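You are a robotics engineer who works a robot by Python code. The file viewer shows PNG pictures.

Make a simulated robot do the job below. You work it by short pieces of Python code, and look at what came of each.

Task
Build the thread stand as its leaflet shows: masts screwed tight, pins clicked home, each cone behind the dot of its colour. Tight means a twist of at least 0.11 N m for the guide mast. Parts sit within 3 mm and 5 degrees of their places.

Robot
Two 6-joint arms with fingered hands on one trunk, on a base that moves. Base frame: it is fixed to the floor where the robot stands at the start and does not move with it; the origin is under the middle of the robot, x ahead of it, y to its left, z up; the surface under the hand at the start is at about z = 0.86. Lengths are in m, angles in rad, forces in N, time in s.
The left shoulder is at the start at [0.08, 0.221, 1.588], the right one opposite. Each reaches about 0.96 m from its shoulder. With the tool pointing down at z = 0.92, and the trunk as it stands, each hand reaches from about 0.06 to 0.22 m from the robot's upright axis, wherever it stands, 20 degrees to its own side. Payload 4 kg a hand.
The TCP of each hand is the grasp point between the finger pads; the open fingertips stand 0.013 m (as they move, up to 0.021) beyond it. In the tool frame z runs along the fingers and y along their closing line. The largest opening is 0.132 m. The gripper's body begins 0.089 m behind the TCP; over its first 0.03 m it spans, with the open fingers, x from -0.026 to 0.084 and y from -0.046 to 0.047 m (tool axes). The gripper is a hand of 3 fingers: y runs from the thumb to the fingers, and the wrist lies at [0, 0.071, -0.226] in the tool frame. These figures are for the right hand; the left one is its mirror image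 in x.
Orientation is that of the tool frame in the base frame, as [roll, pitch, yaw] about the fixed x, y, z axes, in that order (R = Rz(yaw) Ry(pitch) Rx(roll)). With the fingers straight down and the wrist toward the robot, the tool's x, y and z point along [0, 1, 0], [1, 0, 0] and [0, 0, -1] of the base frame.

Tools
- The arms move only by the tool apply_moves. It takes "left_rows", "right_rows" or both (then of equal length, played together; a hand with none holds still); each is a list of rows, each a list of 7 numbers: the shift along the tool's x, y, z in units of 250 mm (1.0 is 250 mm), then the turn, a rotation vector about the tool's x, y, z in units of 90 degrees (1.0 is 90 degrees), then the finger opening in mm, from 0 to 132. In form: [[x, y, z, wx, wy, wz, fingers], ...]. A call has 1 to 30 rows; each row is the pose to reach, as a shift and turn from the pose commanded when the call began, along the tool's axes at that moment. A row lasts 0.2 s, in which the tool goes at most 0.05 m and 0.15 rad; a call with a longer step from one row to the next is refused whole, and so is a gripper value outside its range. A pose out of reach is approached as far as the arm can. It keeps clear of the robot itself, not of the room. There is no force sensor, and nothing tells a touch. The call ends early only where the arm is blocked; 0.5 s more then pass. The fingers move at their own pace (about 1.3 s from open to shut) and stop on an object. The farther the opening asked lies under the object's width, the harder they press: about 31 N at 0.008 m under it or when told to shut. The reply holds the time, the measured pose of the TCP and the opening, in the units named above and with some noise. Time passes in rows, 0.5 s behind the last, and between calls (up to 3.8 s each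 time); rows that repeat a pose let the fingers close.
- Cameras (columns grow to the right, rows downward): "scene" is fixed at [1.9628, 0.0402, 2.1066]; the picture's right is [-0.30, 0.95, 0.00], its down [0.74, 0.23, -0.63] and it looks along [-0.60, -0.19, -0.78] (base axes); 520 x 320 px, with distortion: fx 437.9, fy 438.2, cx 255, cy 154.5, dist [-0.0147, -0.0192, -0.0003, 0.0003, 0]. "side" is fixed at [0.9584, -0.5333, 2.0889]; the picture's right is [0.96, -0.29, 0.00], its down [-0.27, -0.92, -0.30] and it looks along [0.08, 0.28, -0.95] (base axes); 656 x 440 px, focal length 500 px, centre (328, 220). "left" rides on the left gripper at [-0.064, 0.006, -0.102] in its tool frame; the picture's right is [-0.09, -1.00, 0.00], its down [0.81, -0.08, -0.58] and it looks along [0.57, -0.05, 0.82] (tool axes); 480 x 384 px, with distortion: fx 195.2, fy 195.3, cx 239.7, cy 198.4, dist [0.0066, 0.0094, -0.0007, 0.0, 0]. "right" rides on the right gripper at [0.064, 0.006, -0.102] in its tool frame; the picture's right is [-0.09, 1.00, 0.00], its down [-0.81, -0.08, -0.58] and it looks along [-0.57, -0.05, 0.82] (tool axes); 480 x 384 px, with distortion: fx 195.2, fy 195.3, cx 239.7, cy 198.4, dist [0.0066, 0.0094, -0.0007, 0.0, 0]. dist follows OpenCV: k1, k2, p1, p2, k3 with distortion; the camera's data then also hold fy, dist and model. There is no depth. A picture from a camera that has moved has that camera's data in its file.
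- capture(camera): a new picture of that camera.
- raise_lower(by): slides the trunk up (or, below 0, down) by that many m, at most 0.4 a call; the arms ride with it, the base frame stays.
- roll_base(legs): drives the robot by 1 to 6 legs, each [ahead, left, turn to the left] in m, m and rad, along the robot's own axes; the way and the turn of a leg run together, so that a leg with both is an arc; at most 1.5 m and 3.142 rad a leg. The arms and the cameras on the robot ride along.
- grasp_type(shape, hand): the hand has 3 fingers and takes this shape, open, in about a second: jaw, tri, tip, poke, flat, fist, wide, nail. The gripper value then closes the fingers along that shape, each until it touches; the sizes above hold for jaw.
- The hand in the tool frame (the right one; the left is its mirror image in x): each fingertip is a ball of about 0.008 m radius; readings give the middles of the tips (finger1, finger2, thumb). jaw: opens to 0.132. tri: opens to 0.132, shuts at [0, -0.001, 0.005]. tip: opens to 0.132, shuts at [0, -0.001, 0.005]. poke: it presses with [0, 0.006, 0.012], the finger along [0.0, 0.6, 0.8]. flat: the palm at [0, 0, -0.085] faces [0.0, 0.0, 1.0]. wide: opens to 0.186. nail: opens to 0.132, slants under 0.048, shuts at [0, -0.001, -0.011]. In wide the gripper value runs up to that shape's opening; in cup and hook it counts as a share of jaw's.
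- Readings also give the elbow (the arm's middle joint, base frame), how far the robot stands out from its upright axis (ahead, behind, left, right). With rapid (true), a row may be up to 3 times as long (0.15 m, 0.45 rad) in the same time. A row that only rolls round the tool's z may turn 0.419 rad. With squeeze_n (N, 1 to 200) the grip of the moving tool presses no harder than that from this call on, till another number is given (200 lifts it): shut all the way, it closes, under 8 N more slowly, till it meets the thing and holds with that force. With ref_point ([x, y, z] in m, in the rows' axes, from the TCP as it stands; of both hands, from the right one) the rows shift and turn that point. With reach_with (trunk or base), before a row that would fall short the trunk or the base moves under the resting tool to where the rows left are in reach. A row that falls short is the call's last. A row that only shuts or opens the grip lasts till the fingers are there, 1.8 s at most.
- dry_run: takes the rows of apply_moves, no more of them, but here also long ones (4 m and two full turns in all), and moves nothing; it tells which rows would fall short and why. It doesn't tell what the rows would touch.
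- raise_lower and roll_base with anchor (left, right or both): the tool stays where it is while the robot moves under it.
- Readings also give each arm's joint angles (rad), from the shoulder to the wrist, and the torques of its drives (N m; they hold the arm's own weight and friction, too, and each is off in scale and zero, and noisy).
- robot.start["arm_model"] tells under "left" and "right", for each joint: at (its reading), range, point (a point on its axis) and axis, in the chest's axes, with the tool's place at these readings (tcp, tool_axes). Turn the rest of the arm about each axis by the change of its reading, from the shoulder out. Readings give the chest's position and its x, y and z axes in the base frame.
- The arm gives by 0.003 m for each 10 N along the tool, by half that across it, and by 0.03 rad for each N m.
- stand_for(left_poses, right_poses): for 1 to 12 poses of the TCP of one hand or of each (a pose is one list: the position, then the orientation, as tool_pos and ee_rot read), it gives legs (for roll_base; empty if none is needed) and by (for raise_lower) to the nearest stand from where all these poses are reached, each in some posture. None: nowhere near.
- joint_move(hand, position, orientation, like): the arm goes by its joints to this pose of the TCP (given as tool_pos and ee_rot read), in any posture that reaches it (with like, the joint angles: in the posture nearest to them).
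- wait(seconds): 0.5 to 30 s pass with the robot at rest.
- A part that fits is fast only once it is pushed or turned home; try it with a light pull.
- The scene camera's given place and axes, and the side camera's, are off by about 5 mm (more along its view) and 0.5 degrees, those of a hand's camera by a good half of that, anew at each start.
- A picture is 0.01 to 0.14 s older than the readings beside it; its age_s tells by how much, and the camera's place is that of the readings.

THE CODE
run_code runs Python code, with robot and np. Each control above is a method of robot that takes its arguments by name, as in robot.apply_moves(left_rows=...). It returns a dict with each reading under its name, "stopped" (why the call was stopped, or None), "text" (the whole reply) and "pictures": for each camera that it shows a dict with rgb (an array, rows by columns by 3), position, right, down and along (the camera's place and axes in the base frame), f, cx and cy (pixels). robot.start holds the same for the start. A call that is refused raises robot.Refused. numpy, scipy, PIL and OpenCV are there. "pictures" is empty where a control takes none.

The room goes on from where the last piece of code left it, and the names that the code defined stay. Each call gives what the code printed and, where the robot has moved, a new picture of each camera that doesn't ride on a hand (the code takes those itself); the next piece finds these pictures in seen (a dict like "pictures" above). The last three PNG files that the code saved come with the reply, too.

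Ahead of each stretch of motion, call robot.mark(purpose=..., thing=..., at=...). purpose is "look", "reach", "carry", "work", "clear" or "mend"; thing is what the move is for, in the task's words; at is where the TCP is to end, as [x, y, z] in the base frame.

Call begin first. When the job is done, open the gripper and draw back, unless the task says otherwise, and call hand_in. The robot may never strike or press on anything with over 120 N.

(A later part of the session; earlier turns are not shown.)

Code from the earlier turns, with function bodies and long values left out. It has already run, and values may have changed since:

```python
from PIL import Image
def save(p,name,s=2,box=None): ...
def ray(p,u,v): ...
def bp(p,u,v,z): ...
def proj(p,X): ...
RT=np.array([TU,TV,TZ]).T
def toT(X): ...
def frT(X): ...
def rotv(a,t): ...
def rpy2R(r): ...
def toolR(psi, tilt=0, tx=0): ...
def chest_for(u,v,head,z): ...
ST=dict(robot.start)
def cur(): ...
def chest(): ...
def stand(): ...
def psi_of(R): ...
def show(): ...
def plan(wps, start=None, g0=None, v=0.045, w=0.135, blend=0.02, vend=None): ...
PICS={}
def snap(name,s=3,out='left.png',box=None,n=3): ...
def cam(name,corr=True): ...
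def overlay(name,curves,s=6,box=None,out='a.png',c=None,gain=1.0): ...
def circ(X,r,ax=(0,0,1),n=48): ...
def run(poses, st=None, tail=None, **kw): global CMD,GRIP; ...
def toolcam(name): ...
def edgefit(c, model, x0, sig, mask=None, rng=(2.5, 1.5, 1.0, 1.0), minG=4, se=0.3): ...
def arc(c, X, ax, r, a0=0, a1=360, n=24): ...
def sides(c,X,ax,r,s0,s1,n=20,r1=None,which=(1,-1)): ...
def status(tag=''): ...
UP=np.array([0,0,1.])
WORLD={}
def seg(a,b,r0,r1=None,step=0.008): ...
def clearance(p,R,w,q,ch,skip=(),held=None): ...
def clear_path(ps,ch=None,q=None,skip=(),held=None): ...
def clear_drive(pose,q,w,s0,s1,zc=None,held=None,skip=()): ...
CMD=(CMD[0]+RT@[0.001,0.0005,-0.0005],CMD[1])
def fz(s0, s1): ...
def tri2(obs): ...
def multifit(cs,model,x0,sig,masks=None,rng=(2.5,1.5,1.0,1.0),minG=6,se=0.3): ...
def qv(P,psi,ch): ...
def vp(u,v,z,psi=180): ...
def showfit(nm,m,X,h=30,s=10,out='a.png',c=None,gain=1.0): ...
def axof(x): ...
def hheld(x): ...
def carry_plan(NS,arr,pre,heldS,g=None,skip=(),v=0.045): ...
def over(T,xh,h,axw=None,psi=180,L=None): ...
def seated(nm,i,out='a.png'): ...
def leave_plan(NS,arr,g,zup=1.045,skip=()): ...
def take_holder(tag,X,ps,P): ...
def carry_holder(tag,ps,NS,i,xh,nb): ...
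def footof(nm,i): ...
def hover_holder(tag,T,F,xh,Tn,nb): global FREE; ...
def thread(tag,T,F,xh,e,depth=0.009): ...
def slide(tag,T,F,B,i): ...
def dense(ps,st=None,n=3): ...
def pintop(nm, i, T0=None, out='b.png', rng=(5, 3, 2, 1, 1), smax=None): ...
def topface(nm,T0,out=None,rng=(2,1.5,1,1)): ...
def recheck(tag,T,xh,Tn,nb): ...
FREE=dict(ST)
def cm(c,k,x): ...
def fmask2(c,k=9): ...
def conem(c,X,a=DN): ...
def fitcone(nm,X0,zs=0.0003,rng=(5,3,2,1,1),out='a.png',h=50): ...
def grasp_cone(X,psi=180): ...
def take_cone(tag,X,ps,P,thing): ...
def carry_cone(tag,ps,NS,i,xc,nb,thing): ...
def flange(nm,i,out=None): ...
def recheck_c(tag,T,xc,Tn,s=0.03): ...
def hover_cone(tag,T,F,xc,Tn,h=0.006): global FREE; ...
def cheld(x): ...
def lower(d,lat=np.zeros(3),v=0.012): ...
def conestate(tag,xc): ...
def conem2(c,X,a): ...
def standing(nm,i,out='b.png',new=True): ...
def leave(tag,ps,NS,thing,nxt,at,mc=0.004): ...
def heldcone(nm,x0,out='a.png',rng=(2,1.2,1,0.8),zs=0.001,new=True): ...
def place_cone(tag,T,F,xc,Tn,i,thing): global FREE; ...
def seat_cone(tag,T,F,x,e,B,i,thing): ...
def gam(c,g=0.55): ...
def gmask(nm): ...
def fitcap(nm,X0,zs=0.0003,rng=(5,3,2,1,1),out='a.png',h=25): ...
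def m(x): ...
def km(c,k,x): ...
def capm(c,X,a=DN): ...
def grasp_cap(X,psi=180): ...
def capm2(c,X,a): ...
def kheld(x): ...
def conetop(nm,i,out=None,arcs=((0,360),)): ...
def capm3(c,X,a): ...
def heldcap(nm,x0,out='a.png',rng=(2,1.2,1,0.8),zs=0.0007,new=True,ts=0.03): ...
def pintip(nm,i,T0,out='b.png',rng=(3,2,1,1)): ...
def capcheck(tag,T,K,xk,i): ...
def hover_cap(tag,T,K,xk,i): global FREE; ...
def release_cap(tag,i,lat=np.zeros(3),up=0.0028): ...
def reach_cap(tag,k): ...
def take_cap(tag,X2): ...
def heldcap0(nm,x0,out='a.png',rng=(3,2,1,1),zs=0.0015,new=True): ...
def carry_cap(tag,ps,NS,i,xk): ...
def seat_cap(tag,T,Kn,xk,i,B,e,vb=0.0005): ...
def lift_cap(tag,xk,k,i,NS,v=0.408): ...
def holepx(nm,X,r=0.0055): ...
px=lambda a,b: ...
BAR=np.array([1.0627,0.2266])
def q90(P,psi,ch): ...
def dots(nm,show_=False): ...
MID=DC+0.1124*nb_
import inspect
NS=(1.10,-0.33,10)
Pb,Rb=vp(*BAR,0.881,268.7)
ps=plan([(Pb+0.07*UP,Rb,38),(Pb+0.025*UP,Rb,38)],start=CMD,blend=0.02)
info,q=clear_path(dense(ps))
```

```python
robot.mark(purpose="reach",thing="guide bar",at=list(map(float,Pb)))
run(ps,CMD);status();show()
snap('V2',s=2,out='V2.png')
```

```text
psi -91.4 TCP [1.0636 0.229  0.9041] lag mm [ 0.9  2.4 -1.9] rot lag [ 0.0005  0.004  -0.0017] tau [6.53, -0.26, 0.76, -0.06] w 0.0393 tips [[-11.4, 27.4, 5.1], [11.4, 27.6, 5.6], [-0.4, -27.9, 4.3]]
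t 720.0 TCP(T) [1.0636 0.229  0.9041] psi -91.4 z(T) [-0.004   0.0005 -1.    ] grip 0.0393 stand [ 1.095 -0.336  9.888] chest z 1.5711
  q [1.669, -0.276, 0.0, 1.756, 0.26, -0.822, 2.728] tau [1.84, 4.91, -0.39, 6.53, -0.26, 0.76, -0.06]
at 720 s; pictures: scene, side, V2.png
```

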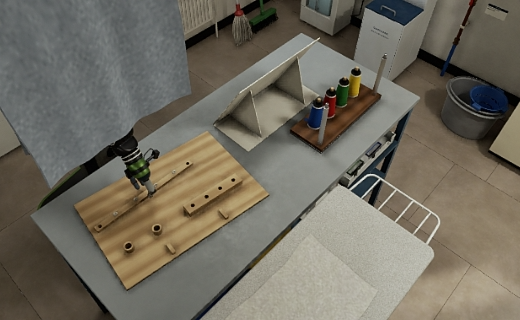

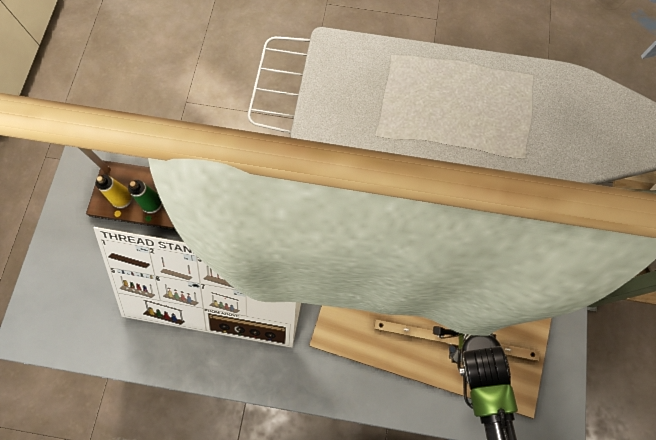

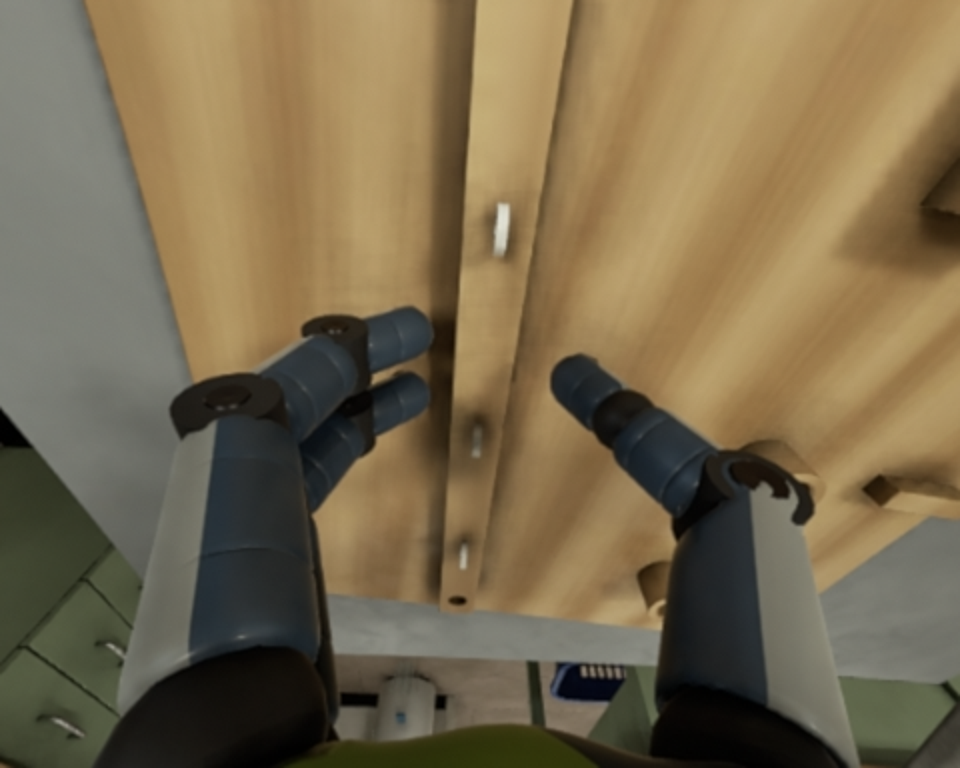

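```python
def barmodel(c,C,Rb_,w=0.022,s0=-0.09,s1=0.19,hole=True,end=True,n=50):
    # C: top centre (base), Rb_: columns = along (+u end), across, up
    a,b,n_=Rb_.T;s=np.linspace(s0,s1,n)[:,None];m=[]
    for sg in(1,-1): m.append((C+a*s+sg*b*w/2,np.tile(a,(n,1))))
    if hole: m.append(arc(c,C+a*0.18,n_,0.0058,0,360,20))
    if end:
        t=np.linspace(-0.008,0.008,8)[:,None];m.append((C+a*0.195+b*t,np.tile(b,(8,1))))
    return m
def RTz(yaw): return RT@rotv([0,0,1],yaw)
c=cam('V2')
def mod(x): return barmodel(c,frT([x[0],x[1],x[3]]),RTz(x[2]),x[4])
x0=[*BAR,np.radians(-1.29),0.879,0.022]
im0=overlay('V2',[a for a,_ in mod(x0)],5,(200,0,310,320),out=None)
x,sd,inf=edgefit(c,mod,x0,[.004,.004,.02,.0005,.0005],rng=(4,2.5,1.5,1,1))
print(np.round(x,4),np.degrees(x[2]),np.round(sd,4),inf)
im1=overlay('V2',[a for a,_ in mod(x)],5,(200,0,310,320),out=None)
im2=overlay('V2',[],5,(200,0,310,320),out=None)
Image.fromarray(np.hstack([im0,im1,im2])).save('barfit.png')
```

```text
[ 1.0646  0.2271 -0.0215  0.8788  0.0219] -1.2290634744036288 [0.0009 0.     0.0003 0.0005 0.0001] (126, 128, 0.19)
at 720 s; pictures: barfit.png
```

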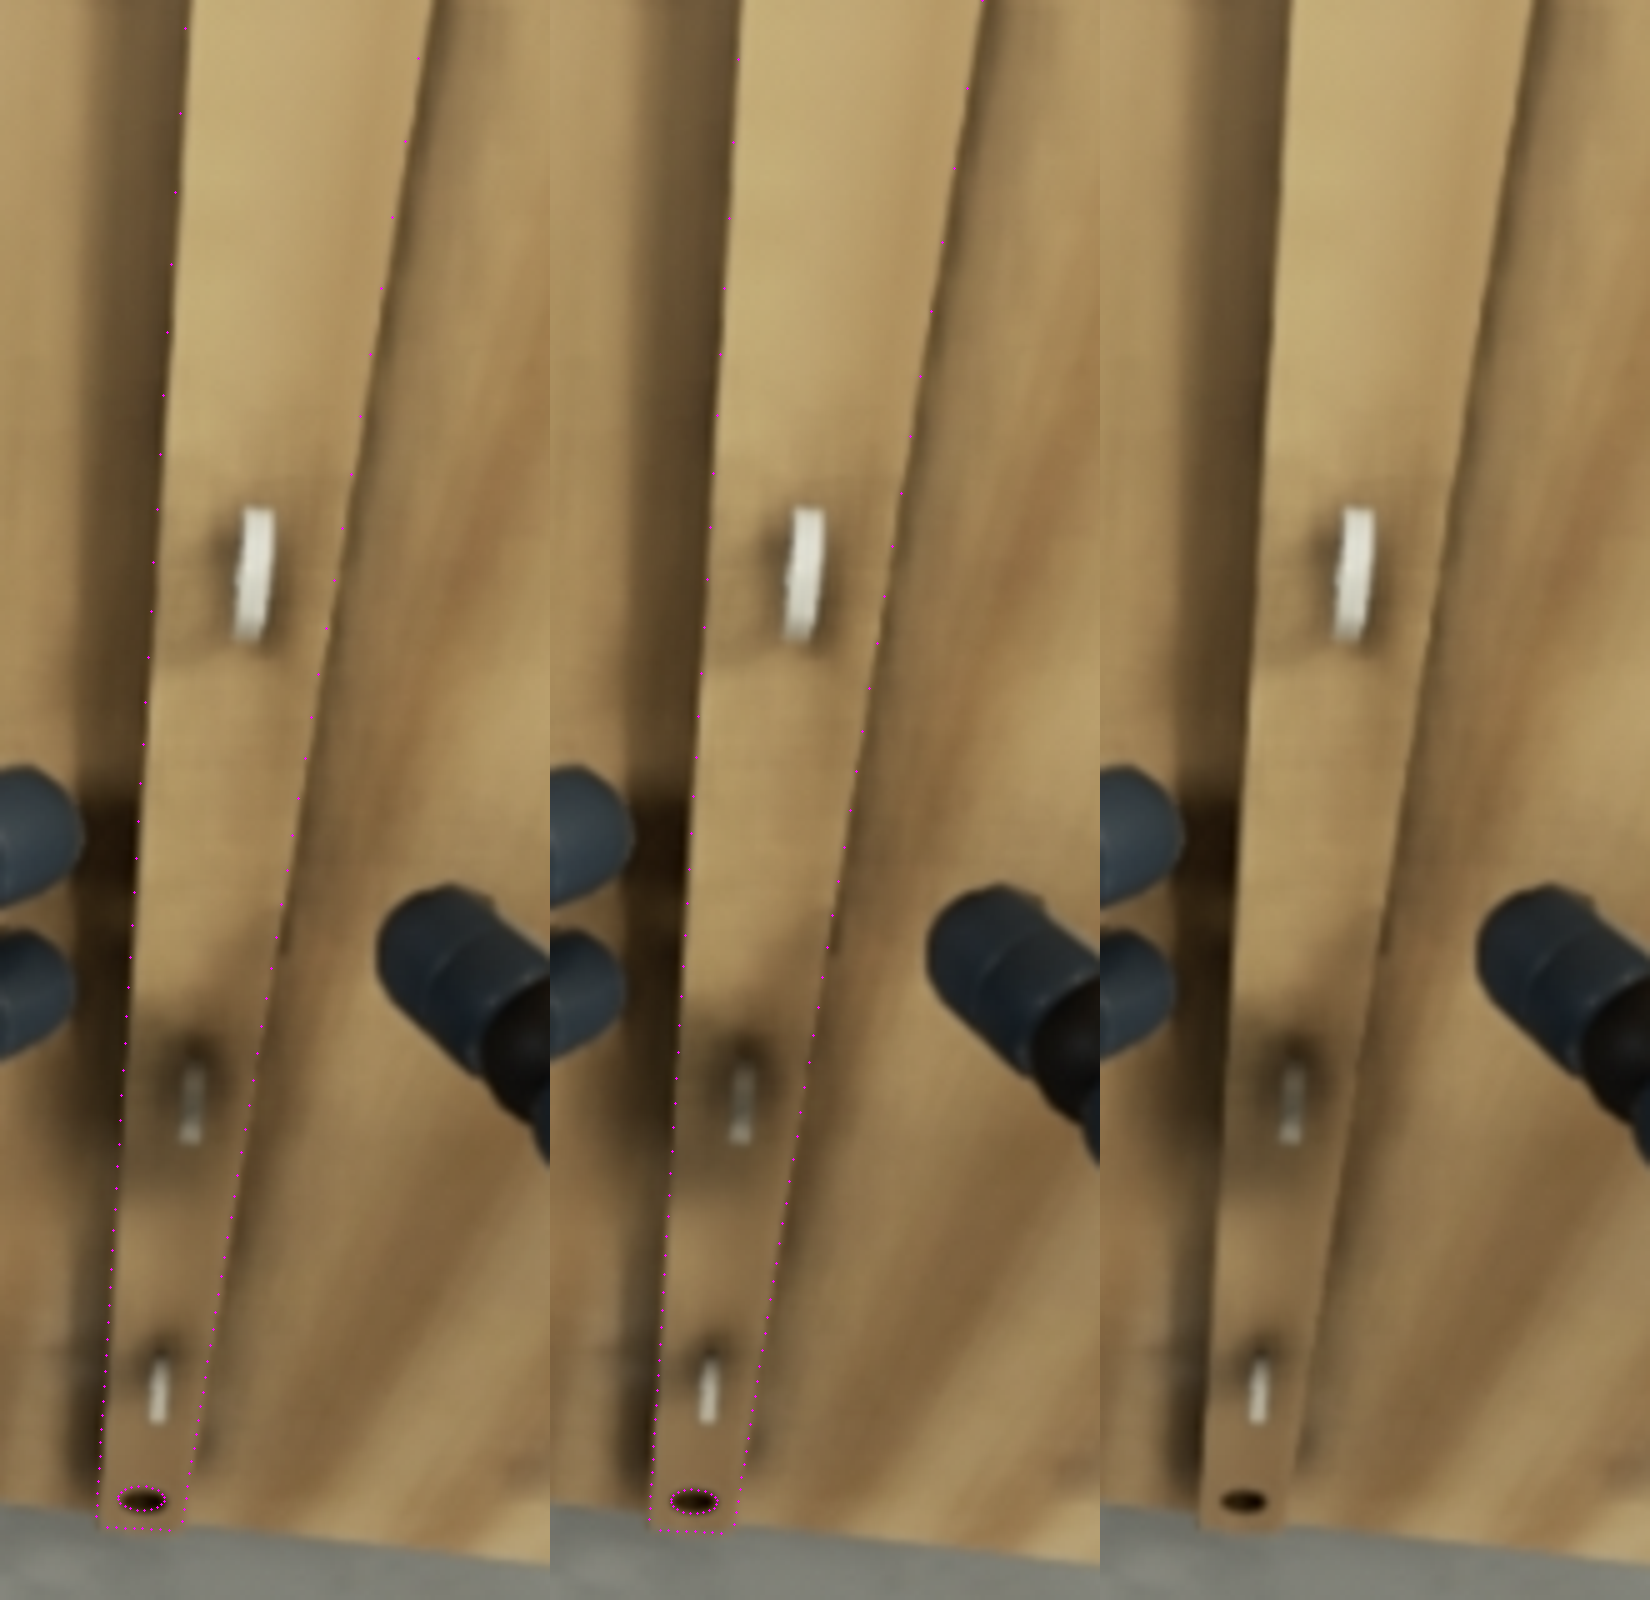

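```python
from scipy.optimize import least_squares
obs=[(-0.04,(200+259/5-.4,507/5-.4),(200+249/5-.4,642/5-.4)),(0.04,(200+194/5-.4,1062/5-.4),(200+190/5-.4,1146/5-.4)),(0.12,(200+160/5-.4,1360/5-.4),(200+158/5-.4,1425/5-.4))]
def res(y):
    o=[]
    for s,a,b in obs:
        Cc=frT([y[0]+s,0.2271-0.0215*s,0.8788+y[1]])
        for px,sg in((a,1),(b,-1)):
            r=ray(c,*px);d=Cc-c['position'];e=d-r*(r@d);e=e@RT;o.append((np.hypot(e[0],e[2])-y[2])*1000)
    return o
o=least_squares(res,[1.0635,0.007,0.007]);print(o.x,np.round(o.fun,2))
# finger closing model: tips z as function of the opening
print(FREE['left_fingertips'],ST['left_fingertips'])
```

```text
[1.0628 0.009  0.0066] [ 0.32  0.37  0.12  0.01 -0.43 -0.39]
[[-0.0126, 0.0151, 0.0057], [0.0122, 0.0138, 0.0051], [0.0001, -0.017, 0.0039]] [[-0.0114, 0.0274, 0.0051], [0.0114, 0.0276, 0.0056], [-0.0004, -0.0279, 0.0043]]
at 720 s; pictures: none, as the robot has not moved
```

```python
FREE=dict(ST)
p,R=cur();tgt=frT([1.0635,0.2271,0.8808]);d=tgt-p
R2=toolR(268.85,0,-1.5)
P2=CMD[0]+d
ps=[(CMD[0]+np.r_[d[:2]*0.8,d[2]*0.45],CMD[1]@rotv([1,0,0],np.radians(-1.0)),38),(CMD[0]+np.r_[d[:2],d[2]*0.85],R2,38),(P2,R2,38)]
run(ps,CMD);status();print('fz',fz(FREE,ST))
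snap('V3',s=2,out=None)
c=cam('V3');x3,sd,inf=edgefit(c,mod,[1.0635,0.2271,-0.0215,0.8788,0.0219],[.003,.003,.02,.002,.00005],mask=gmask('V3'),rng=(4,2.5,1.5,1,1))
print(np.round(x3,4),np.round(sd,4),inf)
p,R=cur();print('tips T',[toT(p+R@np.array(t)) for t in ST['left_fingertips']])
overlay('V3',[a for a,_ in mod(x3)],4,(150,0,350,340),out='V3.png');
```

```text
psi -91.4 TCP [1.0634 0.2274 0.8829] lag mm [0.7 2.8 0.2] rot lag [ 0.0035 -0.0031 -0.0043] tau [6.56, -0.1, 0.81, -0.1] w 0.0393 tips [[-11.4, 27.4, 5.1], [11.4, 27.6, 5.6], [-0.4, -27.9, 4.3]]
fz -0.6333477870752781
[ 1.0647  0.2274 -0.0212  0.8787  0.0219] [0.0008 0.     0.0003 0.0003 0.    ] (123, 128, 0.2)
tips T [array([1.0513, 0.2002, 0.8784]), array([1.0741, 0.1995, 0.878 ]), array([1.0637, 0.2552, 0.878 ])]
at 721 s; pictures: scene, side, V3.png
```

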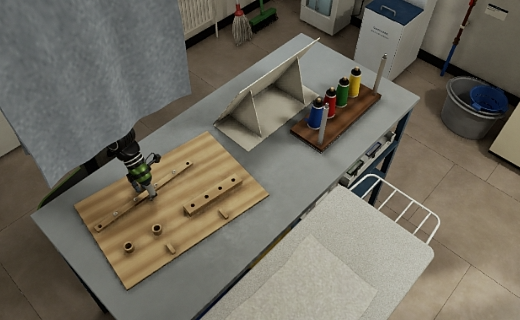

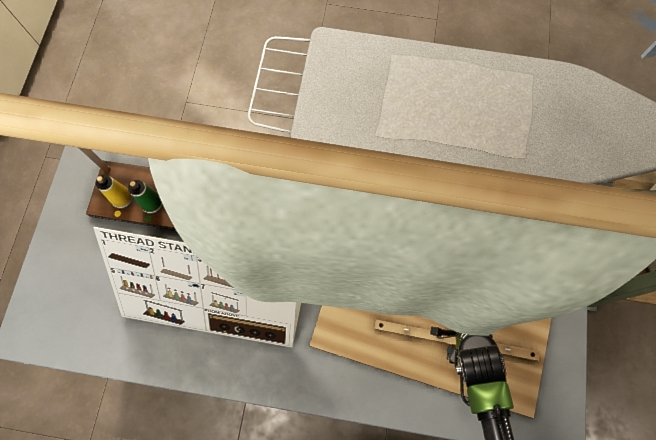

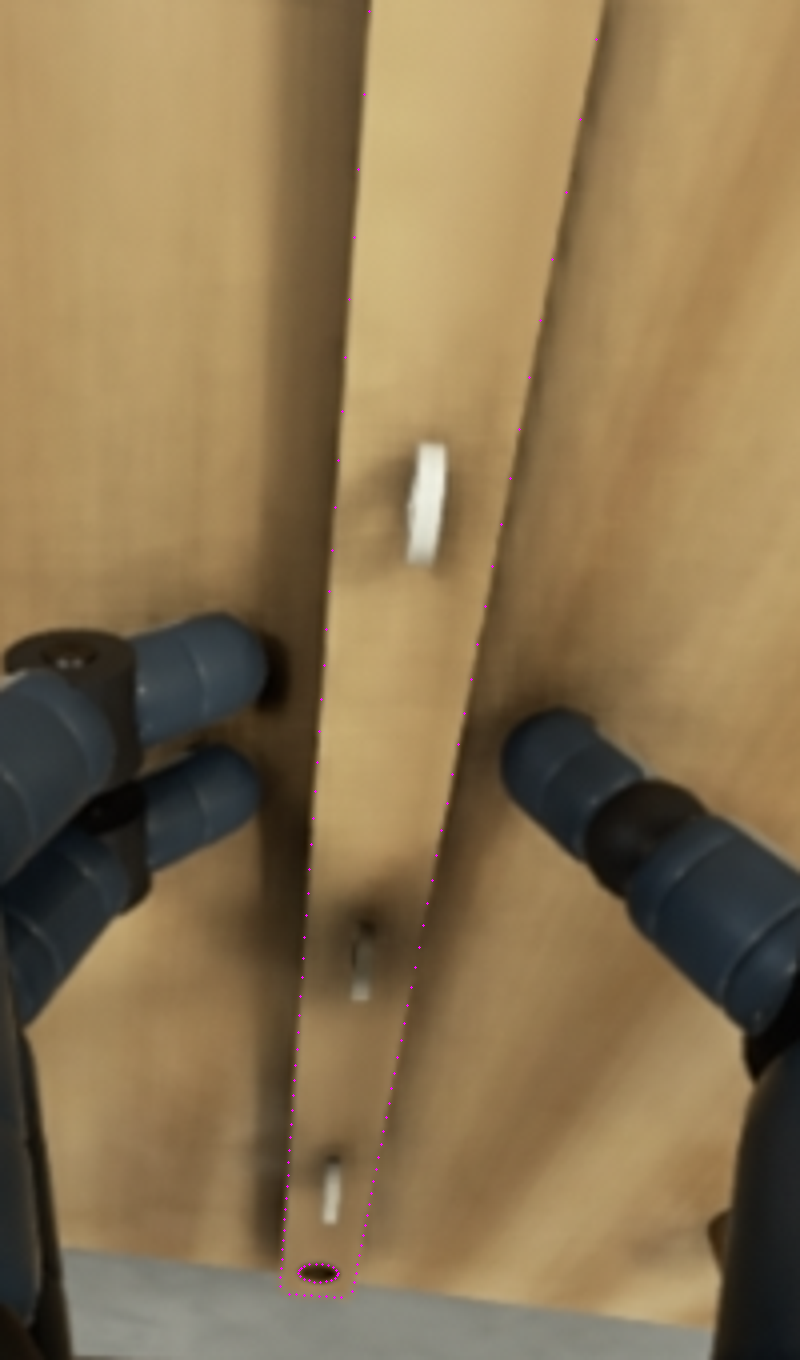

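```python
FREE=dict(ST)
lower(0.0025);print('fz',fz(FREE,ST))
p,R=cur();print('tips T',[toT(p+R@np.array(t)) for t in ST['left_fingertips']])
snap('V4',s=2,out=None)
c=cam('V4');x4,sd,inf=edgefit(c,mod,x3,[.003,.003,.02,.002,.00005],mask=gmask('V4'),rng=(4,2.5,1.5,1,1))
print(np.round(x4,4),np.round(sd,4),inf)
overlay('V4',[],6,(150,130,350,240),out='V4.png');
```

```text
psi -91.3 TCP [1.0631 0.2269 0.8826] lag mm [0.5 2.2 2.4] rot lag [ 0.0105 -0.0022 -0.0033] tau [4.38, -0.22, 0.27, -0.11] w 0.0393 tips [[-11.4, 27.4, 5.1], [11.4, 27.6, 5.6], [-0.1, -26.9, 3.2]]
fz 6.188352125290926
tips T [array([1.0511, 0.1997, 0.8779]), array([1.0738, 0.1989, 0.8775]), array([1.0636, 0.2537, 0.879 ])]
[ 1.0657  0.227  -0.0202  0.8787  0.0219] [0.0008 0.     0.0003 0.0003 0.    ] (125, 128, 0.18)
at 722 s; pictures: scene, side, V4.png
```

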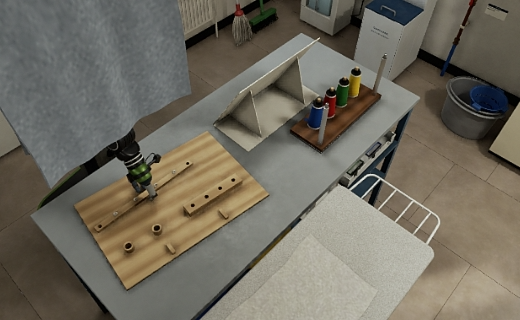

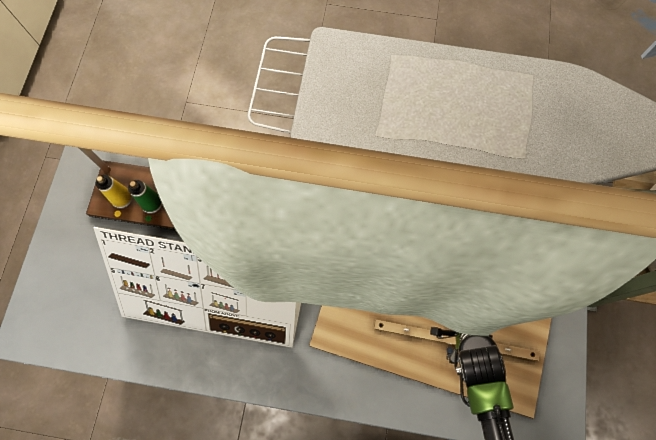

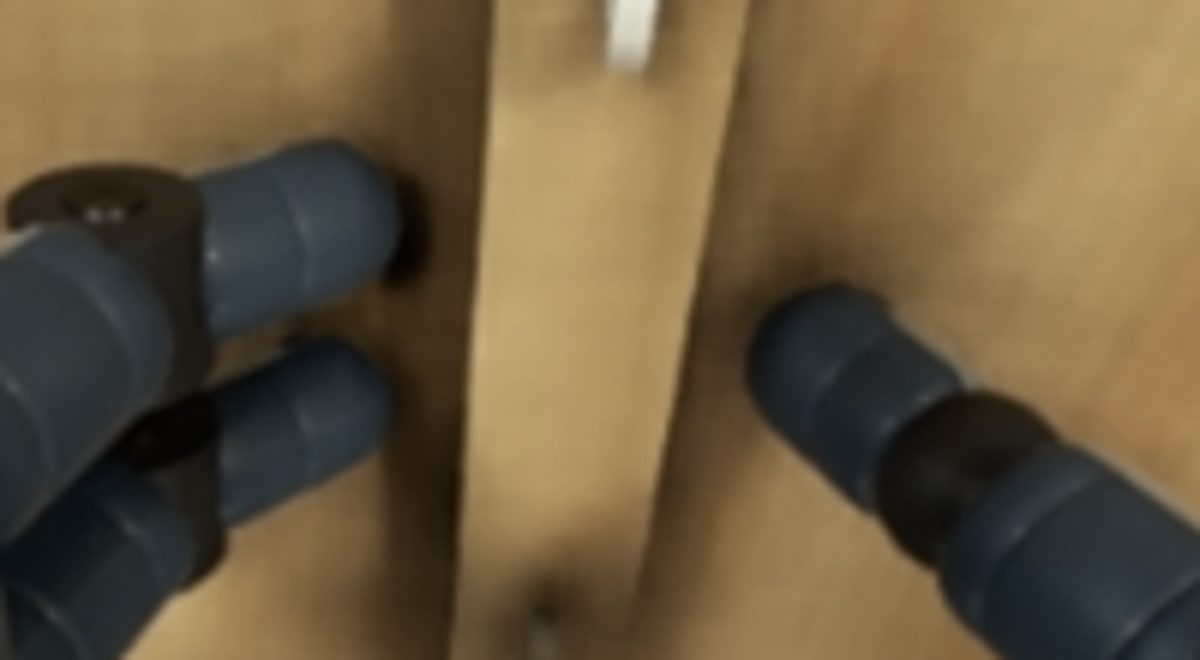

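```python
for k,pp in PICS.items():
    st=pp.get('st',{})
    if not st: continue
    p_=np.array(st['left_tool_pos']);R_=rpy2R(st['left_ee_rot'])
    tz=[toT(p_+R_@np.array(t))[2] for t in st['left_fingertips']]
    if st.get('left_shape')!='jaw' or min(tz)<0.886:
        print(k,st['clock'],st.get('left_shape'),toT(p_),st['left_grip_width'],np.round(tz,4),np.round(np.array(st['left_fingertips'])*1000,1).tolist(),np.round(R_[:,2]@RT,2))
r=robot.capture(camera='left');print(r['text'][:600])
```

```text
H2 338.8 jaw [0.2653 0.2604 0.8947] 0.0054 [0.8859 0.8859 0.8942] [[-11.2, 11.4, 5.4], [12.1, 11.9, 5.3], [0.0, -12.9, 4.9]] [ 0.23 -0.22 -0.95]
H3 339.7 jaw [0.2674 0.2581 0.8799] 0.007 [0.8712 0.871  0.8803] [[-11.5, 12.6, 4.8], [12.1, 11.9, 5.3], [-0.1, -13.2, 4.1]] [ 0.24 -0.22 -0.95]
H4 341.3 jaw [0.2413 0.2268 0.877 ] 0.0064 [0.8693 0.869  0.8762] [[-11.5, 12.6, 4.8], [12.1, 11.9, 5.3], [-0.1, -13.2, 4.1]] [ 0.17 -0.17 -0.97]
H5 342.6 jaw [0.2663 0.2534 0.8814] 0.0152 [0.8731 0.8698 0.8824] [[-11.9, 15.6, 5.6], [12.4, 16.7, 4.7], [0.4, -17.4, 4.7]] [ 0.33 -0.11 -0.94]
H6 343.4 jaw [0.2663 0.2541 0.8789] 0.0079 [0.8719 0.8683 0.8795] [[-11.7, 12.1, 5.4], [12.6, 11.7, 5.3], [0.2, -12.6, 3.6]] [ 0.33 -0.11 -0.94]
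H7 345.0 jaw [0.2455 0.2726 0.8812] 0.0164 [0.8747 0.8733 0.8801] [[-11.9, 13.9, 4.3], [11.8, 15.4, 5.3], [0.1, -20.3, 4.6]] [ 0.13 -0.11 -0.99]
H8 346.6 jaw [0.2454 0.2736 0.8889] 0.0133 [0.8825 0.8812 0.8875] [[-11.9, 13.9, 4.3], [11.8, 15.4, 5.3], [0.0, -14.7, 3.8]] [ 0.12 -0.11 -0.99]
H9 347.7 jaw [0.2502 0.2724 0.8758] 0.0204 [0.8681 0.8686 0.875 ] [[-12.3, 18.8, 4.8], [11.8, 17.5, 4.7], [0.4, -19.1, 3.7]] [ 0.1  -0.11 -0.99]
H10 349.0 jaw [0.2503 0.2725 0.8755] 0.0107 [0.8696 0.8704 0.8751] [[-12.3, 12.0, 4.1], [11.8, 11.6, 3.5], [-0.5, -10.9, 2.0]] [ 0.1  -0.11 -0.99]
H11 349.8 jaw [0.2498 0.2731 0.8793] 0.0101 [0.8721 0.873  0.8774] [[-10.9, 12.0, 5.4], [11.6, 12.2, 4.6], [-0.1, -10.9, 3.6]] [ 0.1  -0.11 -0.99]
H12 352.3 jaw [0.1288 0.17   0.8738] 0.0106 [0.8693 0.8698 0.8701] [[-11.6, 10.4, 4.5], [11.7, 11.1, 4.1], [-0.1, -10.9, 3.6]] [-0.01 -0.   -1.  ]
H13 353.6 jaw [0.1289 0.1699 0.8738] 0.019 [0.868  0.869  0.8701] [[-11.4, 16.9, 5.8], [10.8, 16.4, 4.9], [0.3, -17.2, 3.6]] [-0.01 -0.   -1.  ]
H14 354.9 jaw [0.1651 0.2663 0.8742] 0.02 [0.8684 0.869  0.8702] [[-11.4, 16.9, 5.8], [12.2, 17.0, 5.2], [0.2, -18.8, 4.0]] [-0.  0. -1.]
H15 355.6 jaw [0.1644 0.2708 0.8752] 0.0197 [0.8704 0.8699 0.8708] [[-12.5, 18.6, 4.8], [12.2, 17.0, 5.2], [0.7, -20.2, 4.4]] [ 0.  0. -1.]
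H16 356.9 jaw [0.164  0.2707 0.8738] 0.0111 [0.8701 0.8693 0.8711] [[-12.0, 12.1, 3.7], [12.0, 12.1, 4.4], [-0.5, -11.9, 2.7]] [ 0.  0. -1.]
H17 357.2 jaw [0.164  0.2707 0.8738] 0.0119 [0.8701 0.8693 0.8711] [[-12.0, 12.1, 3.7], [12.0, 12.1, 4.4], [-0.5, -11.9, 2.7]] [ 0.  0. -1.]
H18 358.0 jaw [0.1623 0.2715 0.8785] 0.0118 [0.8748 0.874  0.8758] [[-12.0, 12.1, 3.7], [12.0, 12.1, 4.4], [-0.5, -11.9, 2.7]] [ 0.  0. -1.]
H19 358.7 jaw [0.1641 0.2695 0.8842] 0.0116 [0.8805 0.8798 0.8811] [[-12.0, 12.1, 3.7], [12.0, 12.1, 4.4], [-0.3, -10.3, 3.1]] [ 0.  0. -1.]
H20 363.6 nail [0.164  0.2714 0.883 ] 0.0232 [0.8953 0.8944 0.8975] [[-12.2, 18.5, -12.3], [12.2, 17.7, -11.4], [0.6, -18.2, -14.5]] [ 0.  0. -1.]
H21 364.7 nail [0.1659 0.2705 0.8596] 0.0242 [0.8722 0.8715 0.8709] [[-12.2, 20.7, -11.5], [12.5, 20.0, -10.9], [-0.1, -20.9, -12.4]] [-0.05  0.02 -1.  ]
H22 365.2 nail [0.1684 0.2703 0.858 ] 0.024 [0.87   0.8694 0.8705] [[-12.2, 20.7, -11.5], [12.5, 20.0, -10.9], [-0.1, -19.8, -13.0]] [-0.02  0.01 -1.  ]
H23 366.6 nail [0.1686 0.2703 0.8585] 0.0093 [0.8693 0.8695 0.8704] [[-12.3, 11.1, -10.5], [12.5, 11.1, -10.7], [-0.4, -12.1, -12.2]] [-0.02  0.01 -1.  ]
H24 367.5 nail [0.1673 0.2686 0.8717] 0.0083 [0.8825 0.8827 0.8836] [[-12.3, 11.1, -10.5], [12.5, 11.1, -10.7], [-0.4, -12.1, -12.2]] [-0.02  0.01 -1.  ]
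H25 368.3 nail [0.1673 0.2686 0.8716] 0.0069 [0.8824 0.8826 0.8861] [[-12.3, 11.1, -10.5], [12.2, 9.6, -10.8], [-0.1, -9.7, -14.7]] [-0.02  0.01 -1.  ]
H26 369.8 nail [0.1673 0.2686 0.8716] 0.0066 [0.8834 0.8826 0.8851] [[-11.6, 10.2, -11.6], [12.2, 9.6, -10.8], [-0.5, -10.6, -13.8]] [-0.02  0.01 -1.  ]
H27 373.6 nail [0.2671 0.4394 1.0267] 0.0063 [1.0388 1.015  1.0278] [[-11.6, 10.2, -11.6], [12.2, 9.6, -10.8], [-0.5, -10.6, -13.8]] [ 0.7   0.71 -0.04]
H28 374.7 nail [0.2679 0.4425 1.0083] 0.0058 [1.0198 0.996  1.0085] [[-11.6, 10.2, -11.6], [12.2, 9.6, -10.8], [-0.5, -10.6, -13.8]] [0.7  0.72 0.02]
H29 375.3 nail [0.27   0.4412 1.0094] 0.0056 [1.0208 0.997  1.0089] [[-11.6, 10.2, -11.6], [12.2, 9.6, -10.8], [0.1, -10.6, -12.9]] [0.7  0.72 0.02]
H30 377.0 nail [0.2689 0.4386 1.0131] 0.0055 [1.0246 1.0008 1.0128] [[-11.6, 10.2, -11.6], [12.2, 9.6, -10.8], [0.1, -10.6, -12.9]] [0.7  0.72 0.01]
H31 377.9 nail [0.2693 0.4396 1.0059] 0.0055 [1.0173 0.9936 1.0055] [[-11.6, 10.2, -11.6], [12.2, 9.6, -10.8], [0.1, -10.6, -12.9]] [0.7  0.72 0.02]
H32 379.0 nail [0.2674 0.4411 0.9986] 0.0055 [1.01   0.9863 0.9982] [[-11.6, 10.2, -11.6], [12.2, 9.6, -10.8], [0.1, -10.6, -12.9]] [0.7  0.72 0.02]
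H33 380.2 nail [0.2692 0.4409 0.9838] 0.0001 [0.995  0.9719 0.9836] [[-11.4, 2.1, -15.5], [11.7, 1.8, -15.5], [0.0, -3.2, -15.4]] [0.7  0.72 0.01]
H34 380.2 nail [0.2692 0.4409 0.9838] 0.0001 [0.995  0.9719 0.9836] [[-11.4, 2.1, -15.5], [11.7, 1.8, -15.5], [0.0, -3.2, -15.4]] [0.7  0.72 0.01]
R3 617.3 jaw [0.8348 0.1945 0.8836] 0.029 [0.878  0.8774 0.8795] [[-12.5, 23.9, 5.7], [12.3, 23.2, 6.2], [-0.1, -24.5, 4.0]] [-0.  0. -1.]
R4 618.5 jaw [0.8347 0.1949 0.8869] 0.0194 [0.8816 0.8827 0.8828] [[-11.9, 17.2, 5.4], [12.7, 16.3, 4.2], [0.7, -18.2, 4.1]] [-0.  0. -1.]
R5 618.5 jaw [0.8347 0.1949 0.8869] 0.0194 [0.8816 0.8827 0.8828] [[-11.9, 17.2, 5.4], [12.7, 16.3, 4.2], [0.7, -18.2, 4.1]] [-0.  0. -1.]
R6 619.1 jaw [0.8343 0.1947 0.8874] 0.0194 [0.8821 0.8832 0.8833] [[-11.9, 17.2, 5.4], [12.7, 16.3, 4.2], [0.7, -18.2, 4.1]] [-0.  0. -1.]
S3 643.1 jaw [0.9587 0.1713 0.8829] 0.0313 [0.8786 0.8779 0.879 ] [[-11.8, 22.9, 4.3], [11.9, 22.7, 4.9], [-0.3, -24.3, 4.0]] [ 0.  0. -1.]
S4 644.2 jaw [0.9583 0.1707 0.8859] 0.0185 [0.8809 0.8808 0.8814] [[-12.5, 18.1, 5.0], [12.7, 14.9, 5.0], [-0.4, -17.2, 4.5]] [ 0.  0. -1.]
T3 668.1 jaw [1.1392 0.2849 0.884 ] 0.0298 [0.8787 0.8798 0.8797] [[-12.0, 22.2, 5.4], [11.7, 22.8, 4.3], [0.8, -23.9, 4.2]] [-0. -0. -1.]
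T4 669.1 jaw [1.1377 0.2847 0.8858] 0.0199 [0.8813 0.8807 0.8816] [[-11.8, 16.8, 4.5], [11.7, 17.0, 5.2], [0.1, -17.6, 4.1]] [-0. -0. -1.]
U3 692.3 jaw [1.2216 0.4124 0.8859] 0.0286 [0.881  0.8814 0.8832] [[-12.4, 23.2, 4.9], [12.2, 21.4, 4.5], [-0.2, -21.8, 2.7]] [-0.  0. -1.]
U4 693.5 jaw [1.2216 0.4121 0.8857] 0.0184 [0.88   0.8817 0.883 ] [[-12.6, 15.1, 5.7], [12.2, 14.9, 4.0], [-0.1, -17.2, 2.7]] [-0. -0. -1.]
V3 721.0 jaw [1.0634 0.2274 0.8829] 0.0393 [0.8784 0.878  0.878 ] [[-11.4, 27.4, 5.1], [11.4, 27.6, 5.6], [-0.4, -27.9, 4.3]] [ 0.   -0.02 -1.  ]
V4 721.6 jaw [1.0631 0.2269 0.8826] 0.0393 [0.8779 0.8775 0.879 ] [[-11.4, 27.4, 5.1], [11.4, 27.6, 5.6], [-0.1, -26.9, 3.2]] [ 0.   -0.02 -1.  ]
taken
at 722 s; pictures: none, as the robot has not moved
```

```python
R3_=toolR(268.85,0,-0.4)
Pn=CMD[0]+0.0018*UP
run([(Pn,R3_,38)],CMD,tail=0,squeeze_n=14);status();print('fz',fz(FREE,ST))
p,R=cur();print('tips T',[toT(p+R@np.array(t)) for t in ST['left_fingertips']])
snap('V5',s=2,out=None)
c=cam('V5');x5,sd,inf=edgefit(c,mod,x4,[.003,.003,.02,.002,.00005],mask=gmask('V5'),rng=(4,2.5,1.5,1,1))
print(np.round(x5,4),np.round(sd,4),inf)
overlay('V5',[],6,(150,130,350,240),out='V5.png');
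```

```text
psi -91.4 TCP [1.0631 0.2272 0.883 ] lag mm [0.5 2.5 1. ] rot lag [ 0.0015  0.005  -0.0043] tau [5.13, -0.38, 0.06, -0.03] w 0.0174 tips [[-11.6, 15.6, 4.8], [12.4, 14.6, 4.7], [0.3, -19.1, 3.9]]
fz 5.187572133129901
tips T [array([1.0511, 0.2119, 0.8783]), array([1.0752, 0.2123, 0.8783]), array([1.0639, 0.2463, 0.879 ])]
[ 1.0663  0.2281 -0.0222  0.8785  0.0219] [0.0008 0.     0.0003 0.0003 0.    ] (114, 128, 0.26)
at 723 s; pictures: scene, side, V5.png
```

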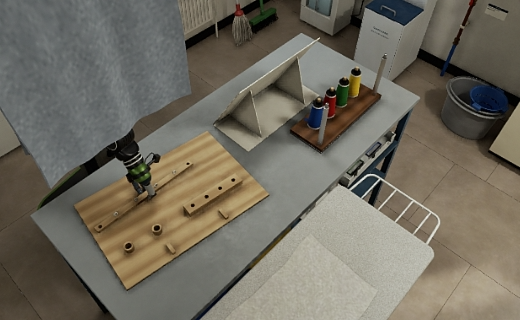

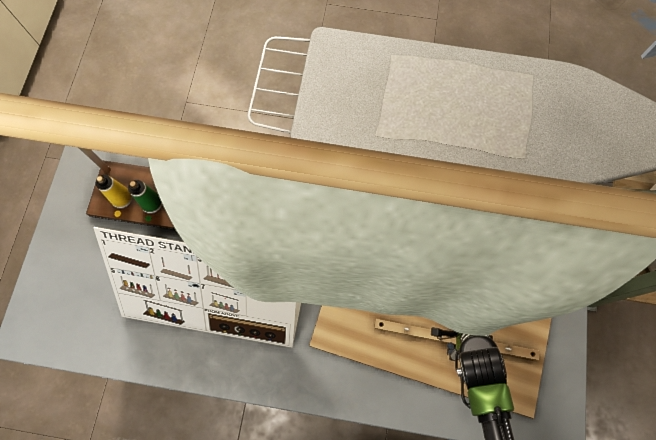

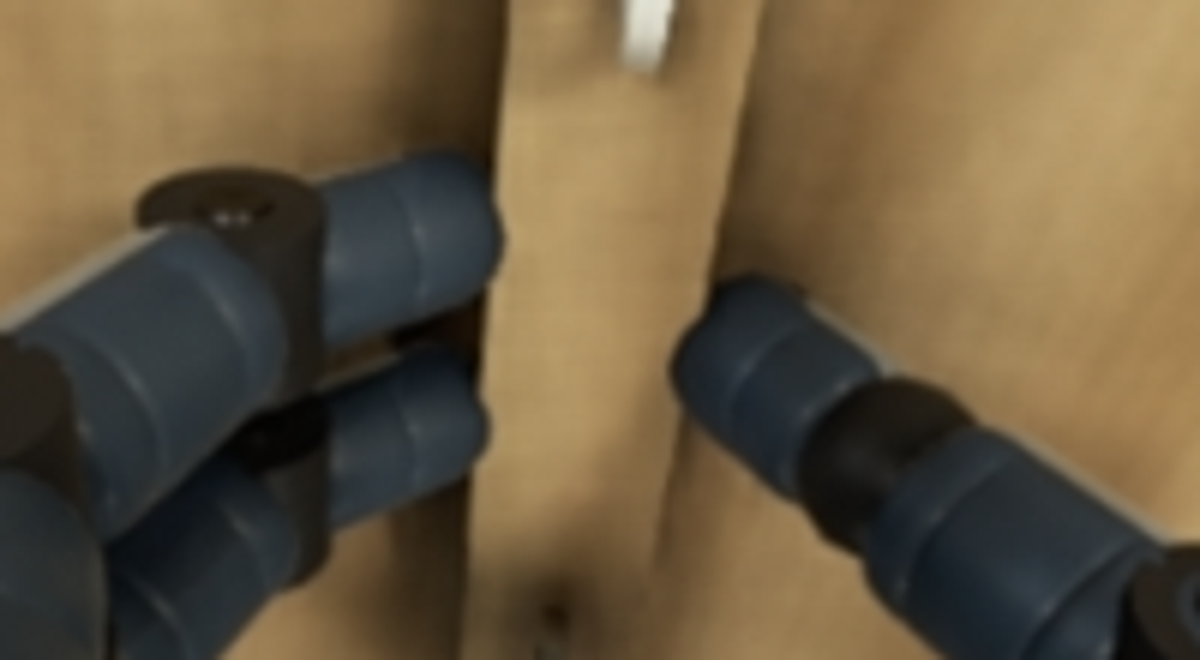

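```python
robot.mark(purpose="carry",thing="guide bar",at=list(map(float,frT([*MID,1.079]))))
run([(CMD[0]+dz*UP,CMD[1],0) for dz in (0.004,0.010,0.016)],CMD);status()
snap('V6',s=2,out=None)
# bar pose in the tool frame: along = tool +x (left hand, camera at -x), across = tool y
def toolbar(c,y,w=0.0219,**kw):
    # y: x,y,z of top centre in tool frame, yaw (about z), pitch (about y), roll (about x)
    Rb_=rotv([0,0,1],y[3])@rotv([0,1,0],y[4])@rotv([1,0,0],y[5])@np.diag([1,-1,-1.])
    return barmodel(c,np.array(y[:3]),Rb_,w,**kw)
def barfit(nm,y0,sig=(.002,.002,.003,.02,.02,.005),rng=(4,2.5,1.5,1,1)):
    ct=toolcam(nm);y,sd,inf=edgefit(ct,lambda y:toolbar(ct,y),y0,sig,mask=gmask(nm),rng=rng);return y,sd,inf
print(np.round(cur()[1].T@RT[:,0],3))
y5,sd,inf=barfit('V5',[0.002,-0.001,0.0044,0,0,0]);print(np.round(y5,4),np.round(sd,4),inf)
y6,sd,inf=barfit('V6',y5);print(np.round(y6,4),np.round(sd,4),inf)
ct=toolcam('V6')
a=overlay('V6',[a for a,_ in toolbar(ct,y6)],4,(150,0,350,340),out=None,c=ct);b=overlay('V5',[],4,(150,0,350,340),out=None)
Image.fromarray(np.hstack([b,a])).save('V6.png')
```

```text
psi -91.4 TCP [1.0631 0.2261 0.8974] lag mm [ 0.5  1.4 -0.6] rot lag [ 0.0044  0.0019 -0.0043] tau [6.89, 0.01, 0.75, -0.11] w 0.0172 tips [[-12.3, 16.0, 5.1], [12.4, 14.6, 4.7], [0.6, -18.8, 4.9]]
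[ 1.    -0.024 -0.002]
[ 0.0029 -0.0014  0.0033 -0.0015  0.0037  0.0008] [0.0012 0.     0.0002 0.0004 0.0025 0.0049] (114, 128, 0.24)
[ 0.004  -0.001   0.0033 -0.0021 -0.0121  0.002 ] [0.0012 0.     0.0002 0.0004 0.0025 0.0049] (113, 128, 0.25)
at 725 s; pictures: scene, side, V6.png
```

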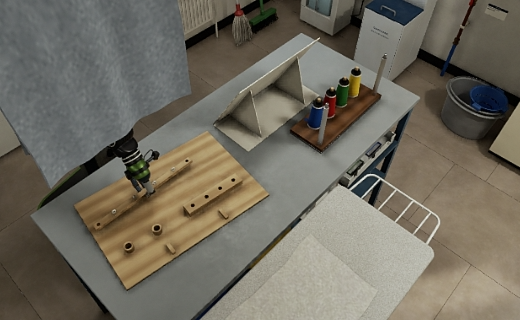

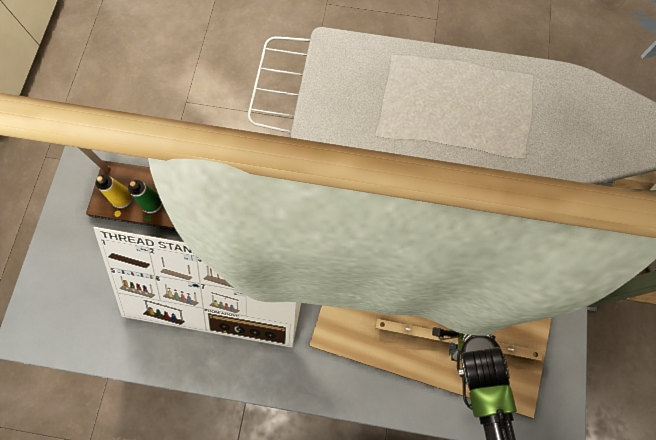

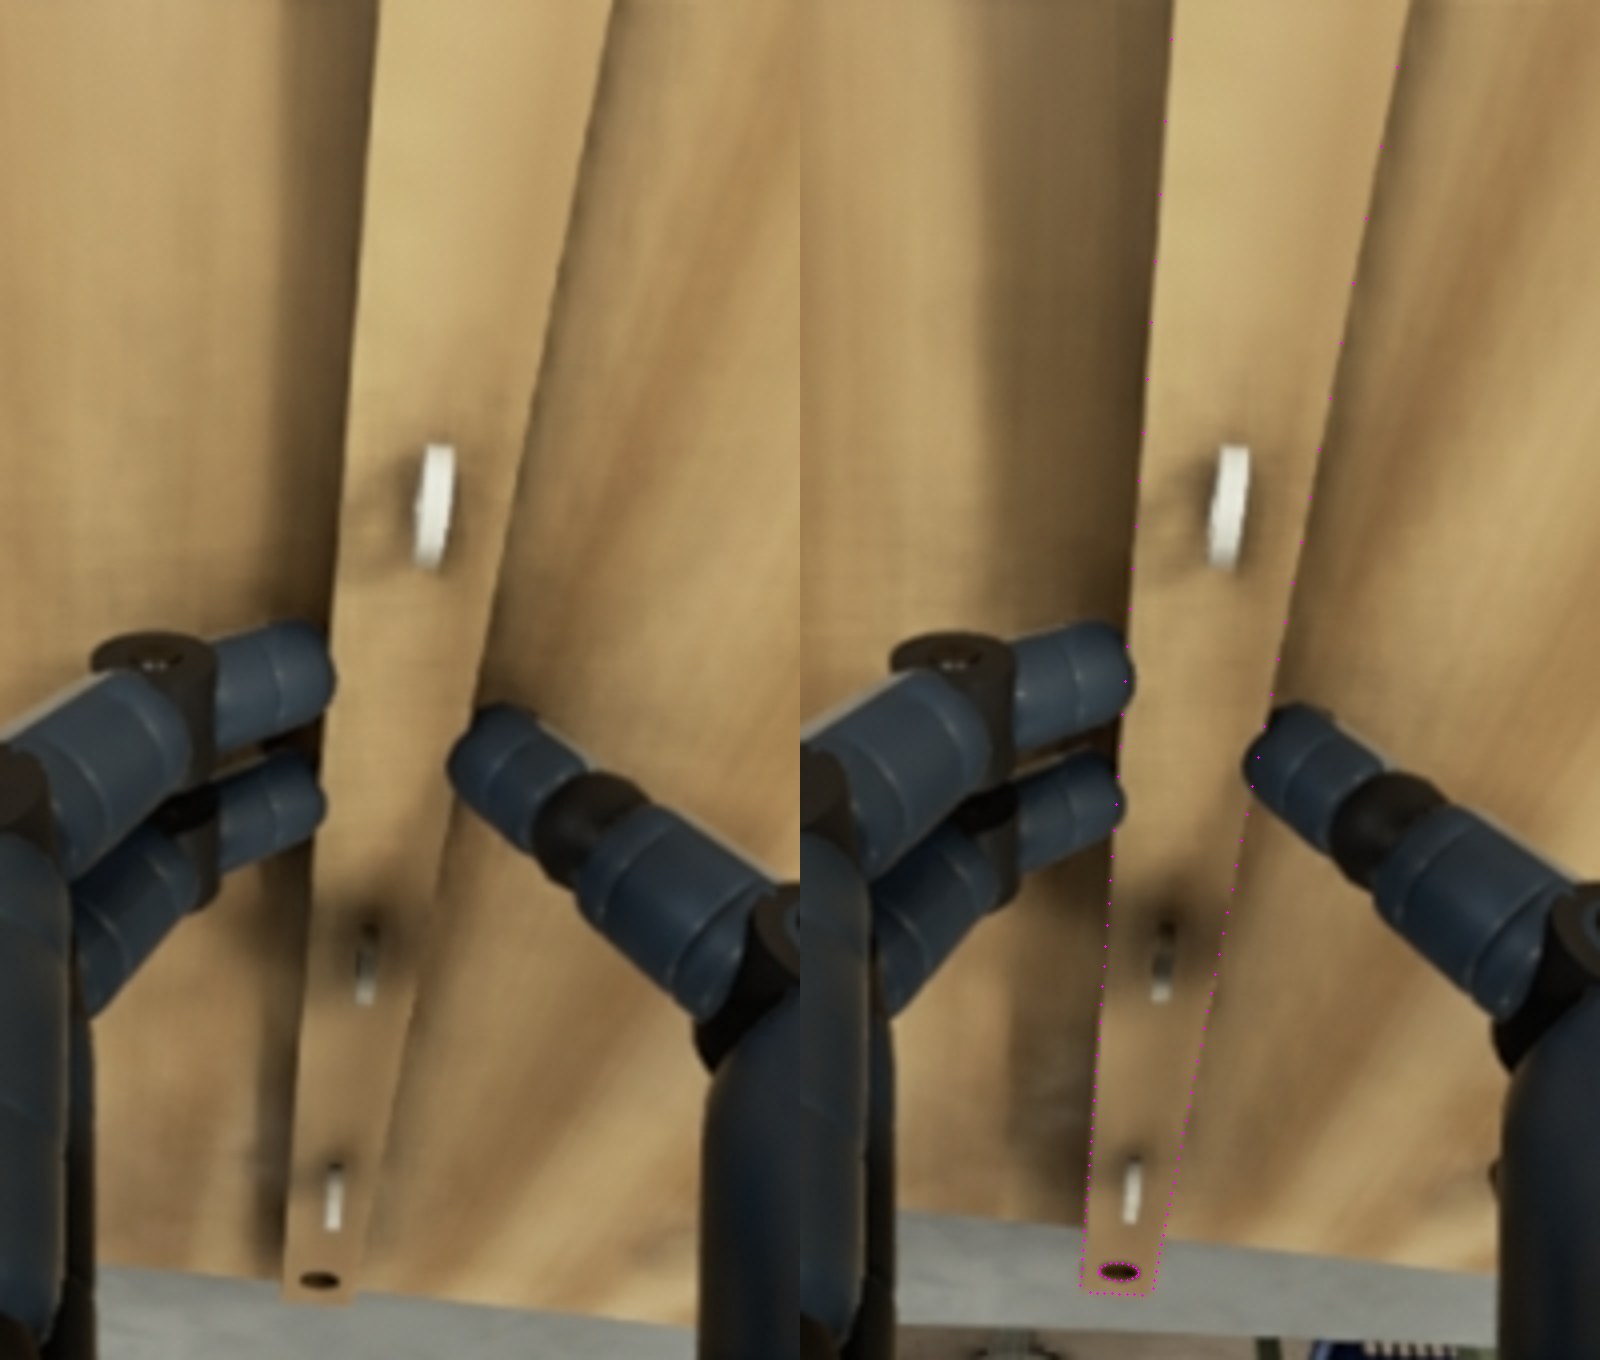

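```python
def holec(nm,px0=(229.7,317.7),h=7):
    im=PICS[nm]['rgb'].astype(float).sum(2);x0,y0=int(round(px0[0])),int(round(px0[1]));sub=im[y0-4:y0+5,x0-h+1:x0+h]
    w=np.clip(np.percentile(sub,70)-sub-25,0,None);yy,xx=np.mgrid[y0-4:y0+5,x0-h+1:x0+h];return np.array([(w*xx).sum(),(w*yy).sum()])/w.sum()
print('V5',holec('V5',(229.7,319.7)),'V6',holec('V6'))
for k in range(4):
    snap('V7',out=None,n=5);y7,sd,inf=barfit('V7',y6,rng=(2,1,1));print(np.round(y7,4),inf,holec('V7'))
print(PICS['V7'].keys())
```

```text
V5 [229.7249 319.7122] V6 [229.5666 317.4643]
[ 0.0048 -0.001   0.0034 -0.0022 -0.0131  0.0032] (114, 128, 0.25) [229.5669 317.4622]
[ 0.0048 -0.001   0.0034 -0.0022 -0.0132  0.0031] (116, 128, 0.26) [229.5726 317.4636]
[ 0.0049 -0.001   0.0034 -0.0023 -0.0135  0.0033] (114, 128, 0.24) [229.5727 317.4636]
[ 0.0049 -0.001   0.0034 -0.0022 -0.0133  0.0029] (115, 128, 0.26) [229.565  317.4614]
dict_keys(['position', 'right', 'down', 'along', 'f', 'cx', 'cy', 'fy', 'dist', 'model', 'age_s', 'rgb', 'st'])
at 725 s; pictures: none, as the robot has not moved
```

```python
WORLD.pop('bar',None)
heldB=seg(np.array([-0.192,-0.001,0.008]),np.array([0.198,-0.001,0.008]),0.013,0.013,0.005)
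RBAR=toolR(270.65,0,-0.4)
NS=(0.46,-0.33,10)
arr=(frT([0.3046,0.475,1.122]),RBAR)
ps=carry_plan(NS,arr,[(CMD[0]+0.075*UP,CMD[1],0)],heldB,v=0.04)
for p,R,g in ps: print(toT(p),round(psi_of(R),1),g)
info,q=clear_path(dense(ps),held=heldB);print(info,np.round(q,2))
chN=chest_for(*NS,1.571)
pl=plan([(frT([0.3046,0.506,1.105]),RBAR,0),(frT([0.3046,0.506,1.079]),RBAR,0)],start=arr,g0=0)
info,q2=clear_path(pl,ch=chN,q=q);print(info,np.round(q2,2))
```

```text
{'n': 11, 'err': 0.0, 'margin': 0.11, 'q4': 1.48, 'clear': (0.1056, 'sockB'), 'at': 0} (0.0264, 'mast1', np.float64(1.0)) hov [0.9413 0.4696 1.122 ]
[1.0626 0.2247 0.919 ] -91.2 0.0
[1.0624 0.2252 0.9573] -91.1 0.0
[1.0523 0.2455 0.9856] -91.0 0.0
[1.0374 0.2755 1.0039] -90.8 0.0
[1.0225 0.3056 1.0222] -90.6 0.0
[1.0076 0.3357 1.0405] -90.4 0.0
[0.9927 0.3658 1.0588] -90.2 0.0
[0.9778 0.3959 1.0772] -90.0 0.0
[0.9629 0.426  1.0955] -89.8 0.0
[0.948  0.4561 1.1138] -89.6 0.0
[0.9413 0.4696 1.122 ] -89.5 0.0
{'n': 33, 'err': 0.0, 'margin': 0.11, 'q4': 1.48, 'clear': (0.1048, 'sockB'), 'at': 0} [ 1.75  0.48  0.    1.48  0.23 -1.3   2.81]
{'n': 3, 'err': 0.0, 'margin': 0.11, 'q4': 1.23, 'clear': (0.0764, 'q2'), 'at': 2} [ 1.75  0.55  0.    1.23  0.23 -1.13  2.77]
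at 725 s; pictures: none, as the robot has not moved
```

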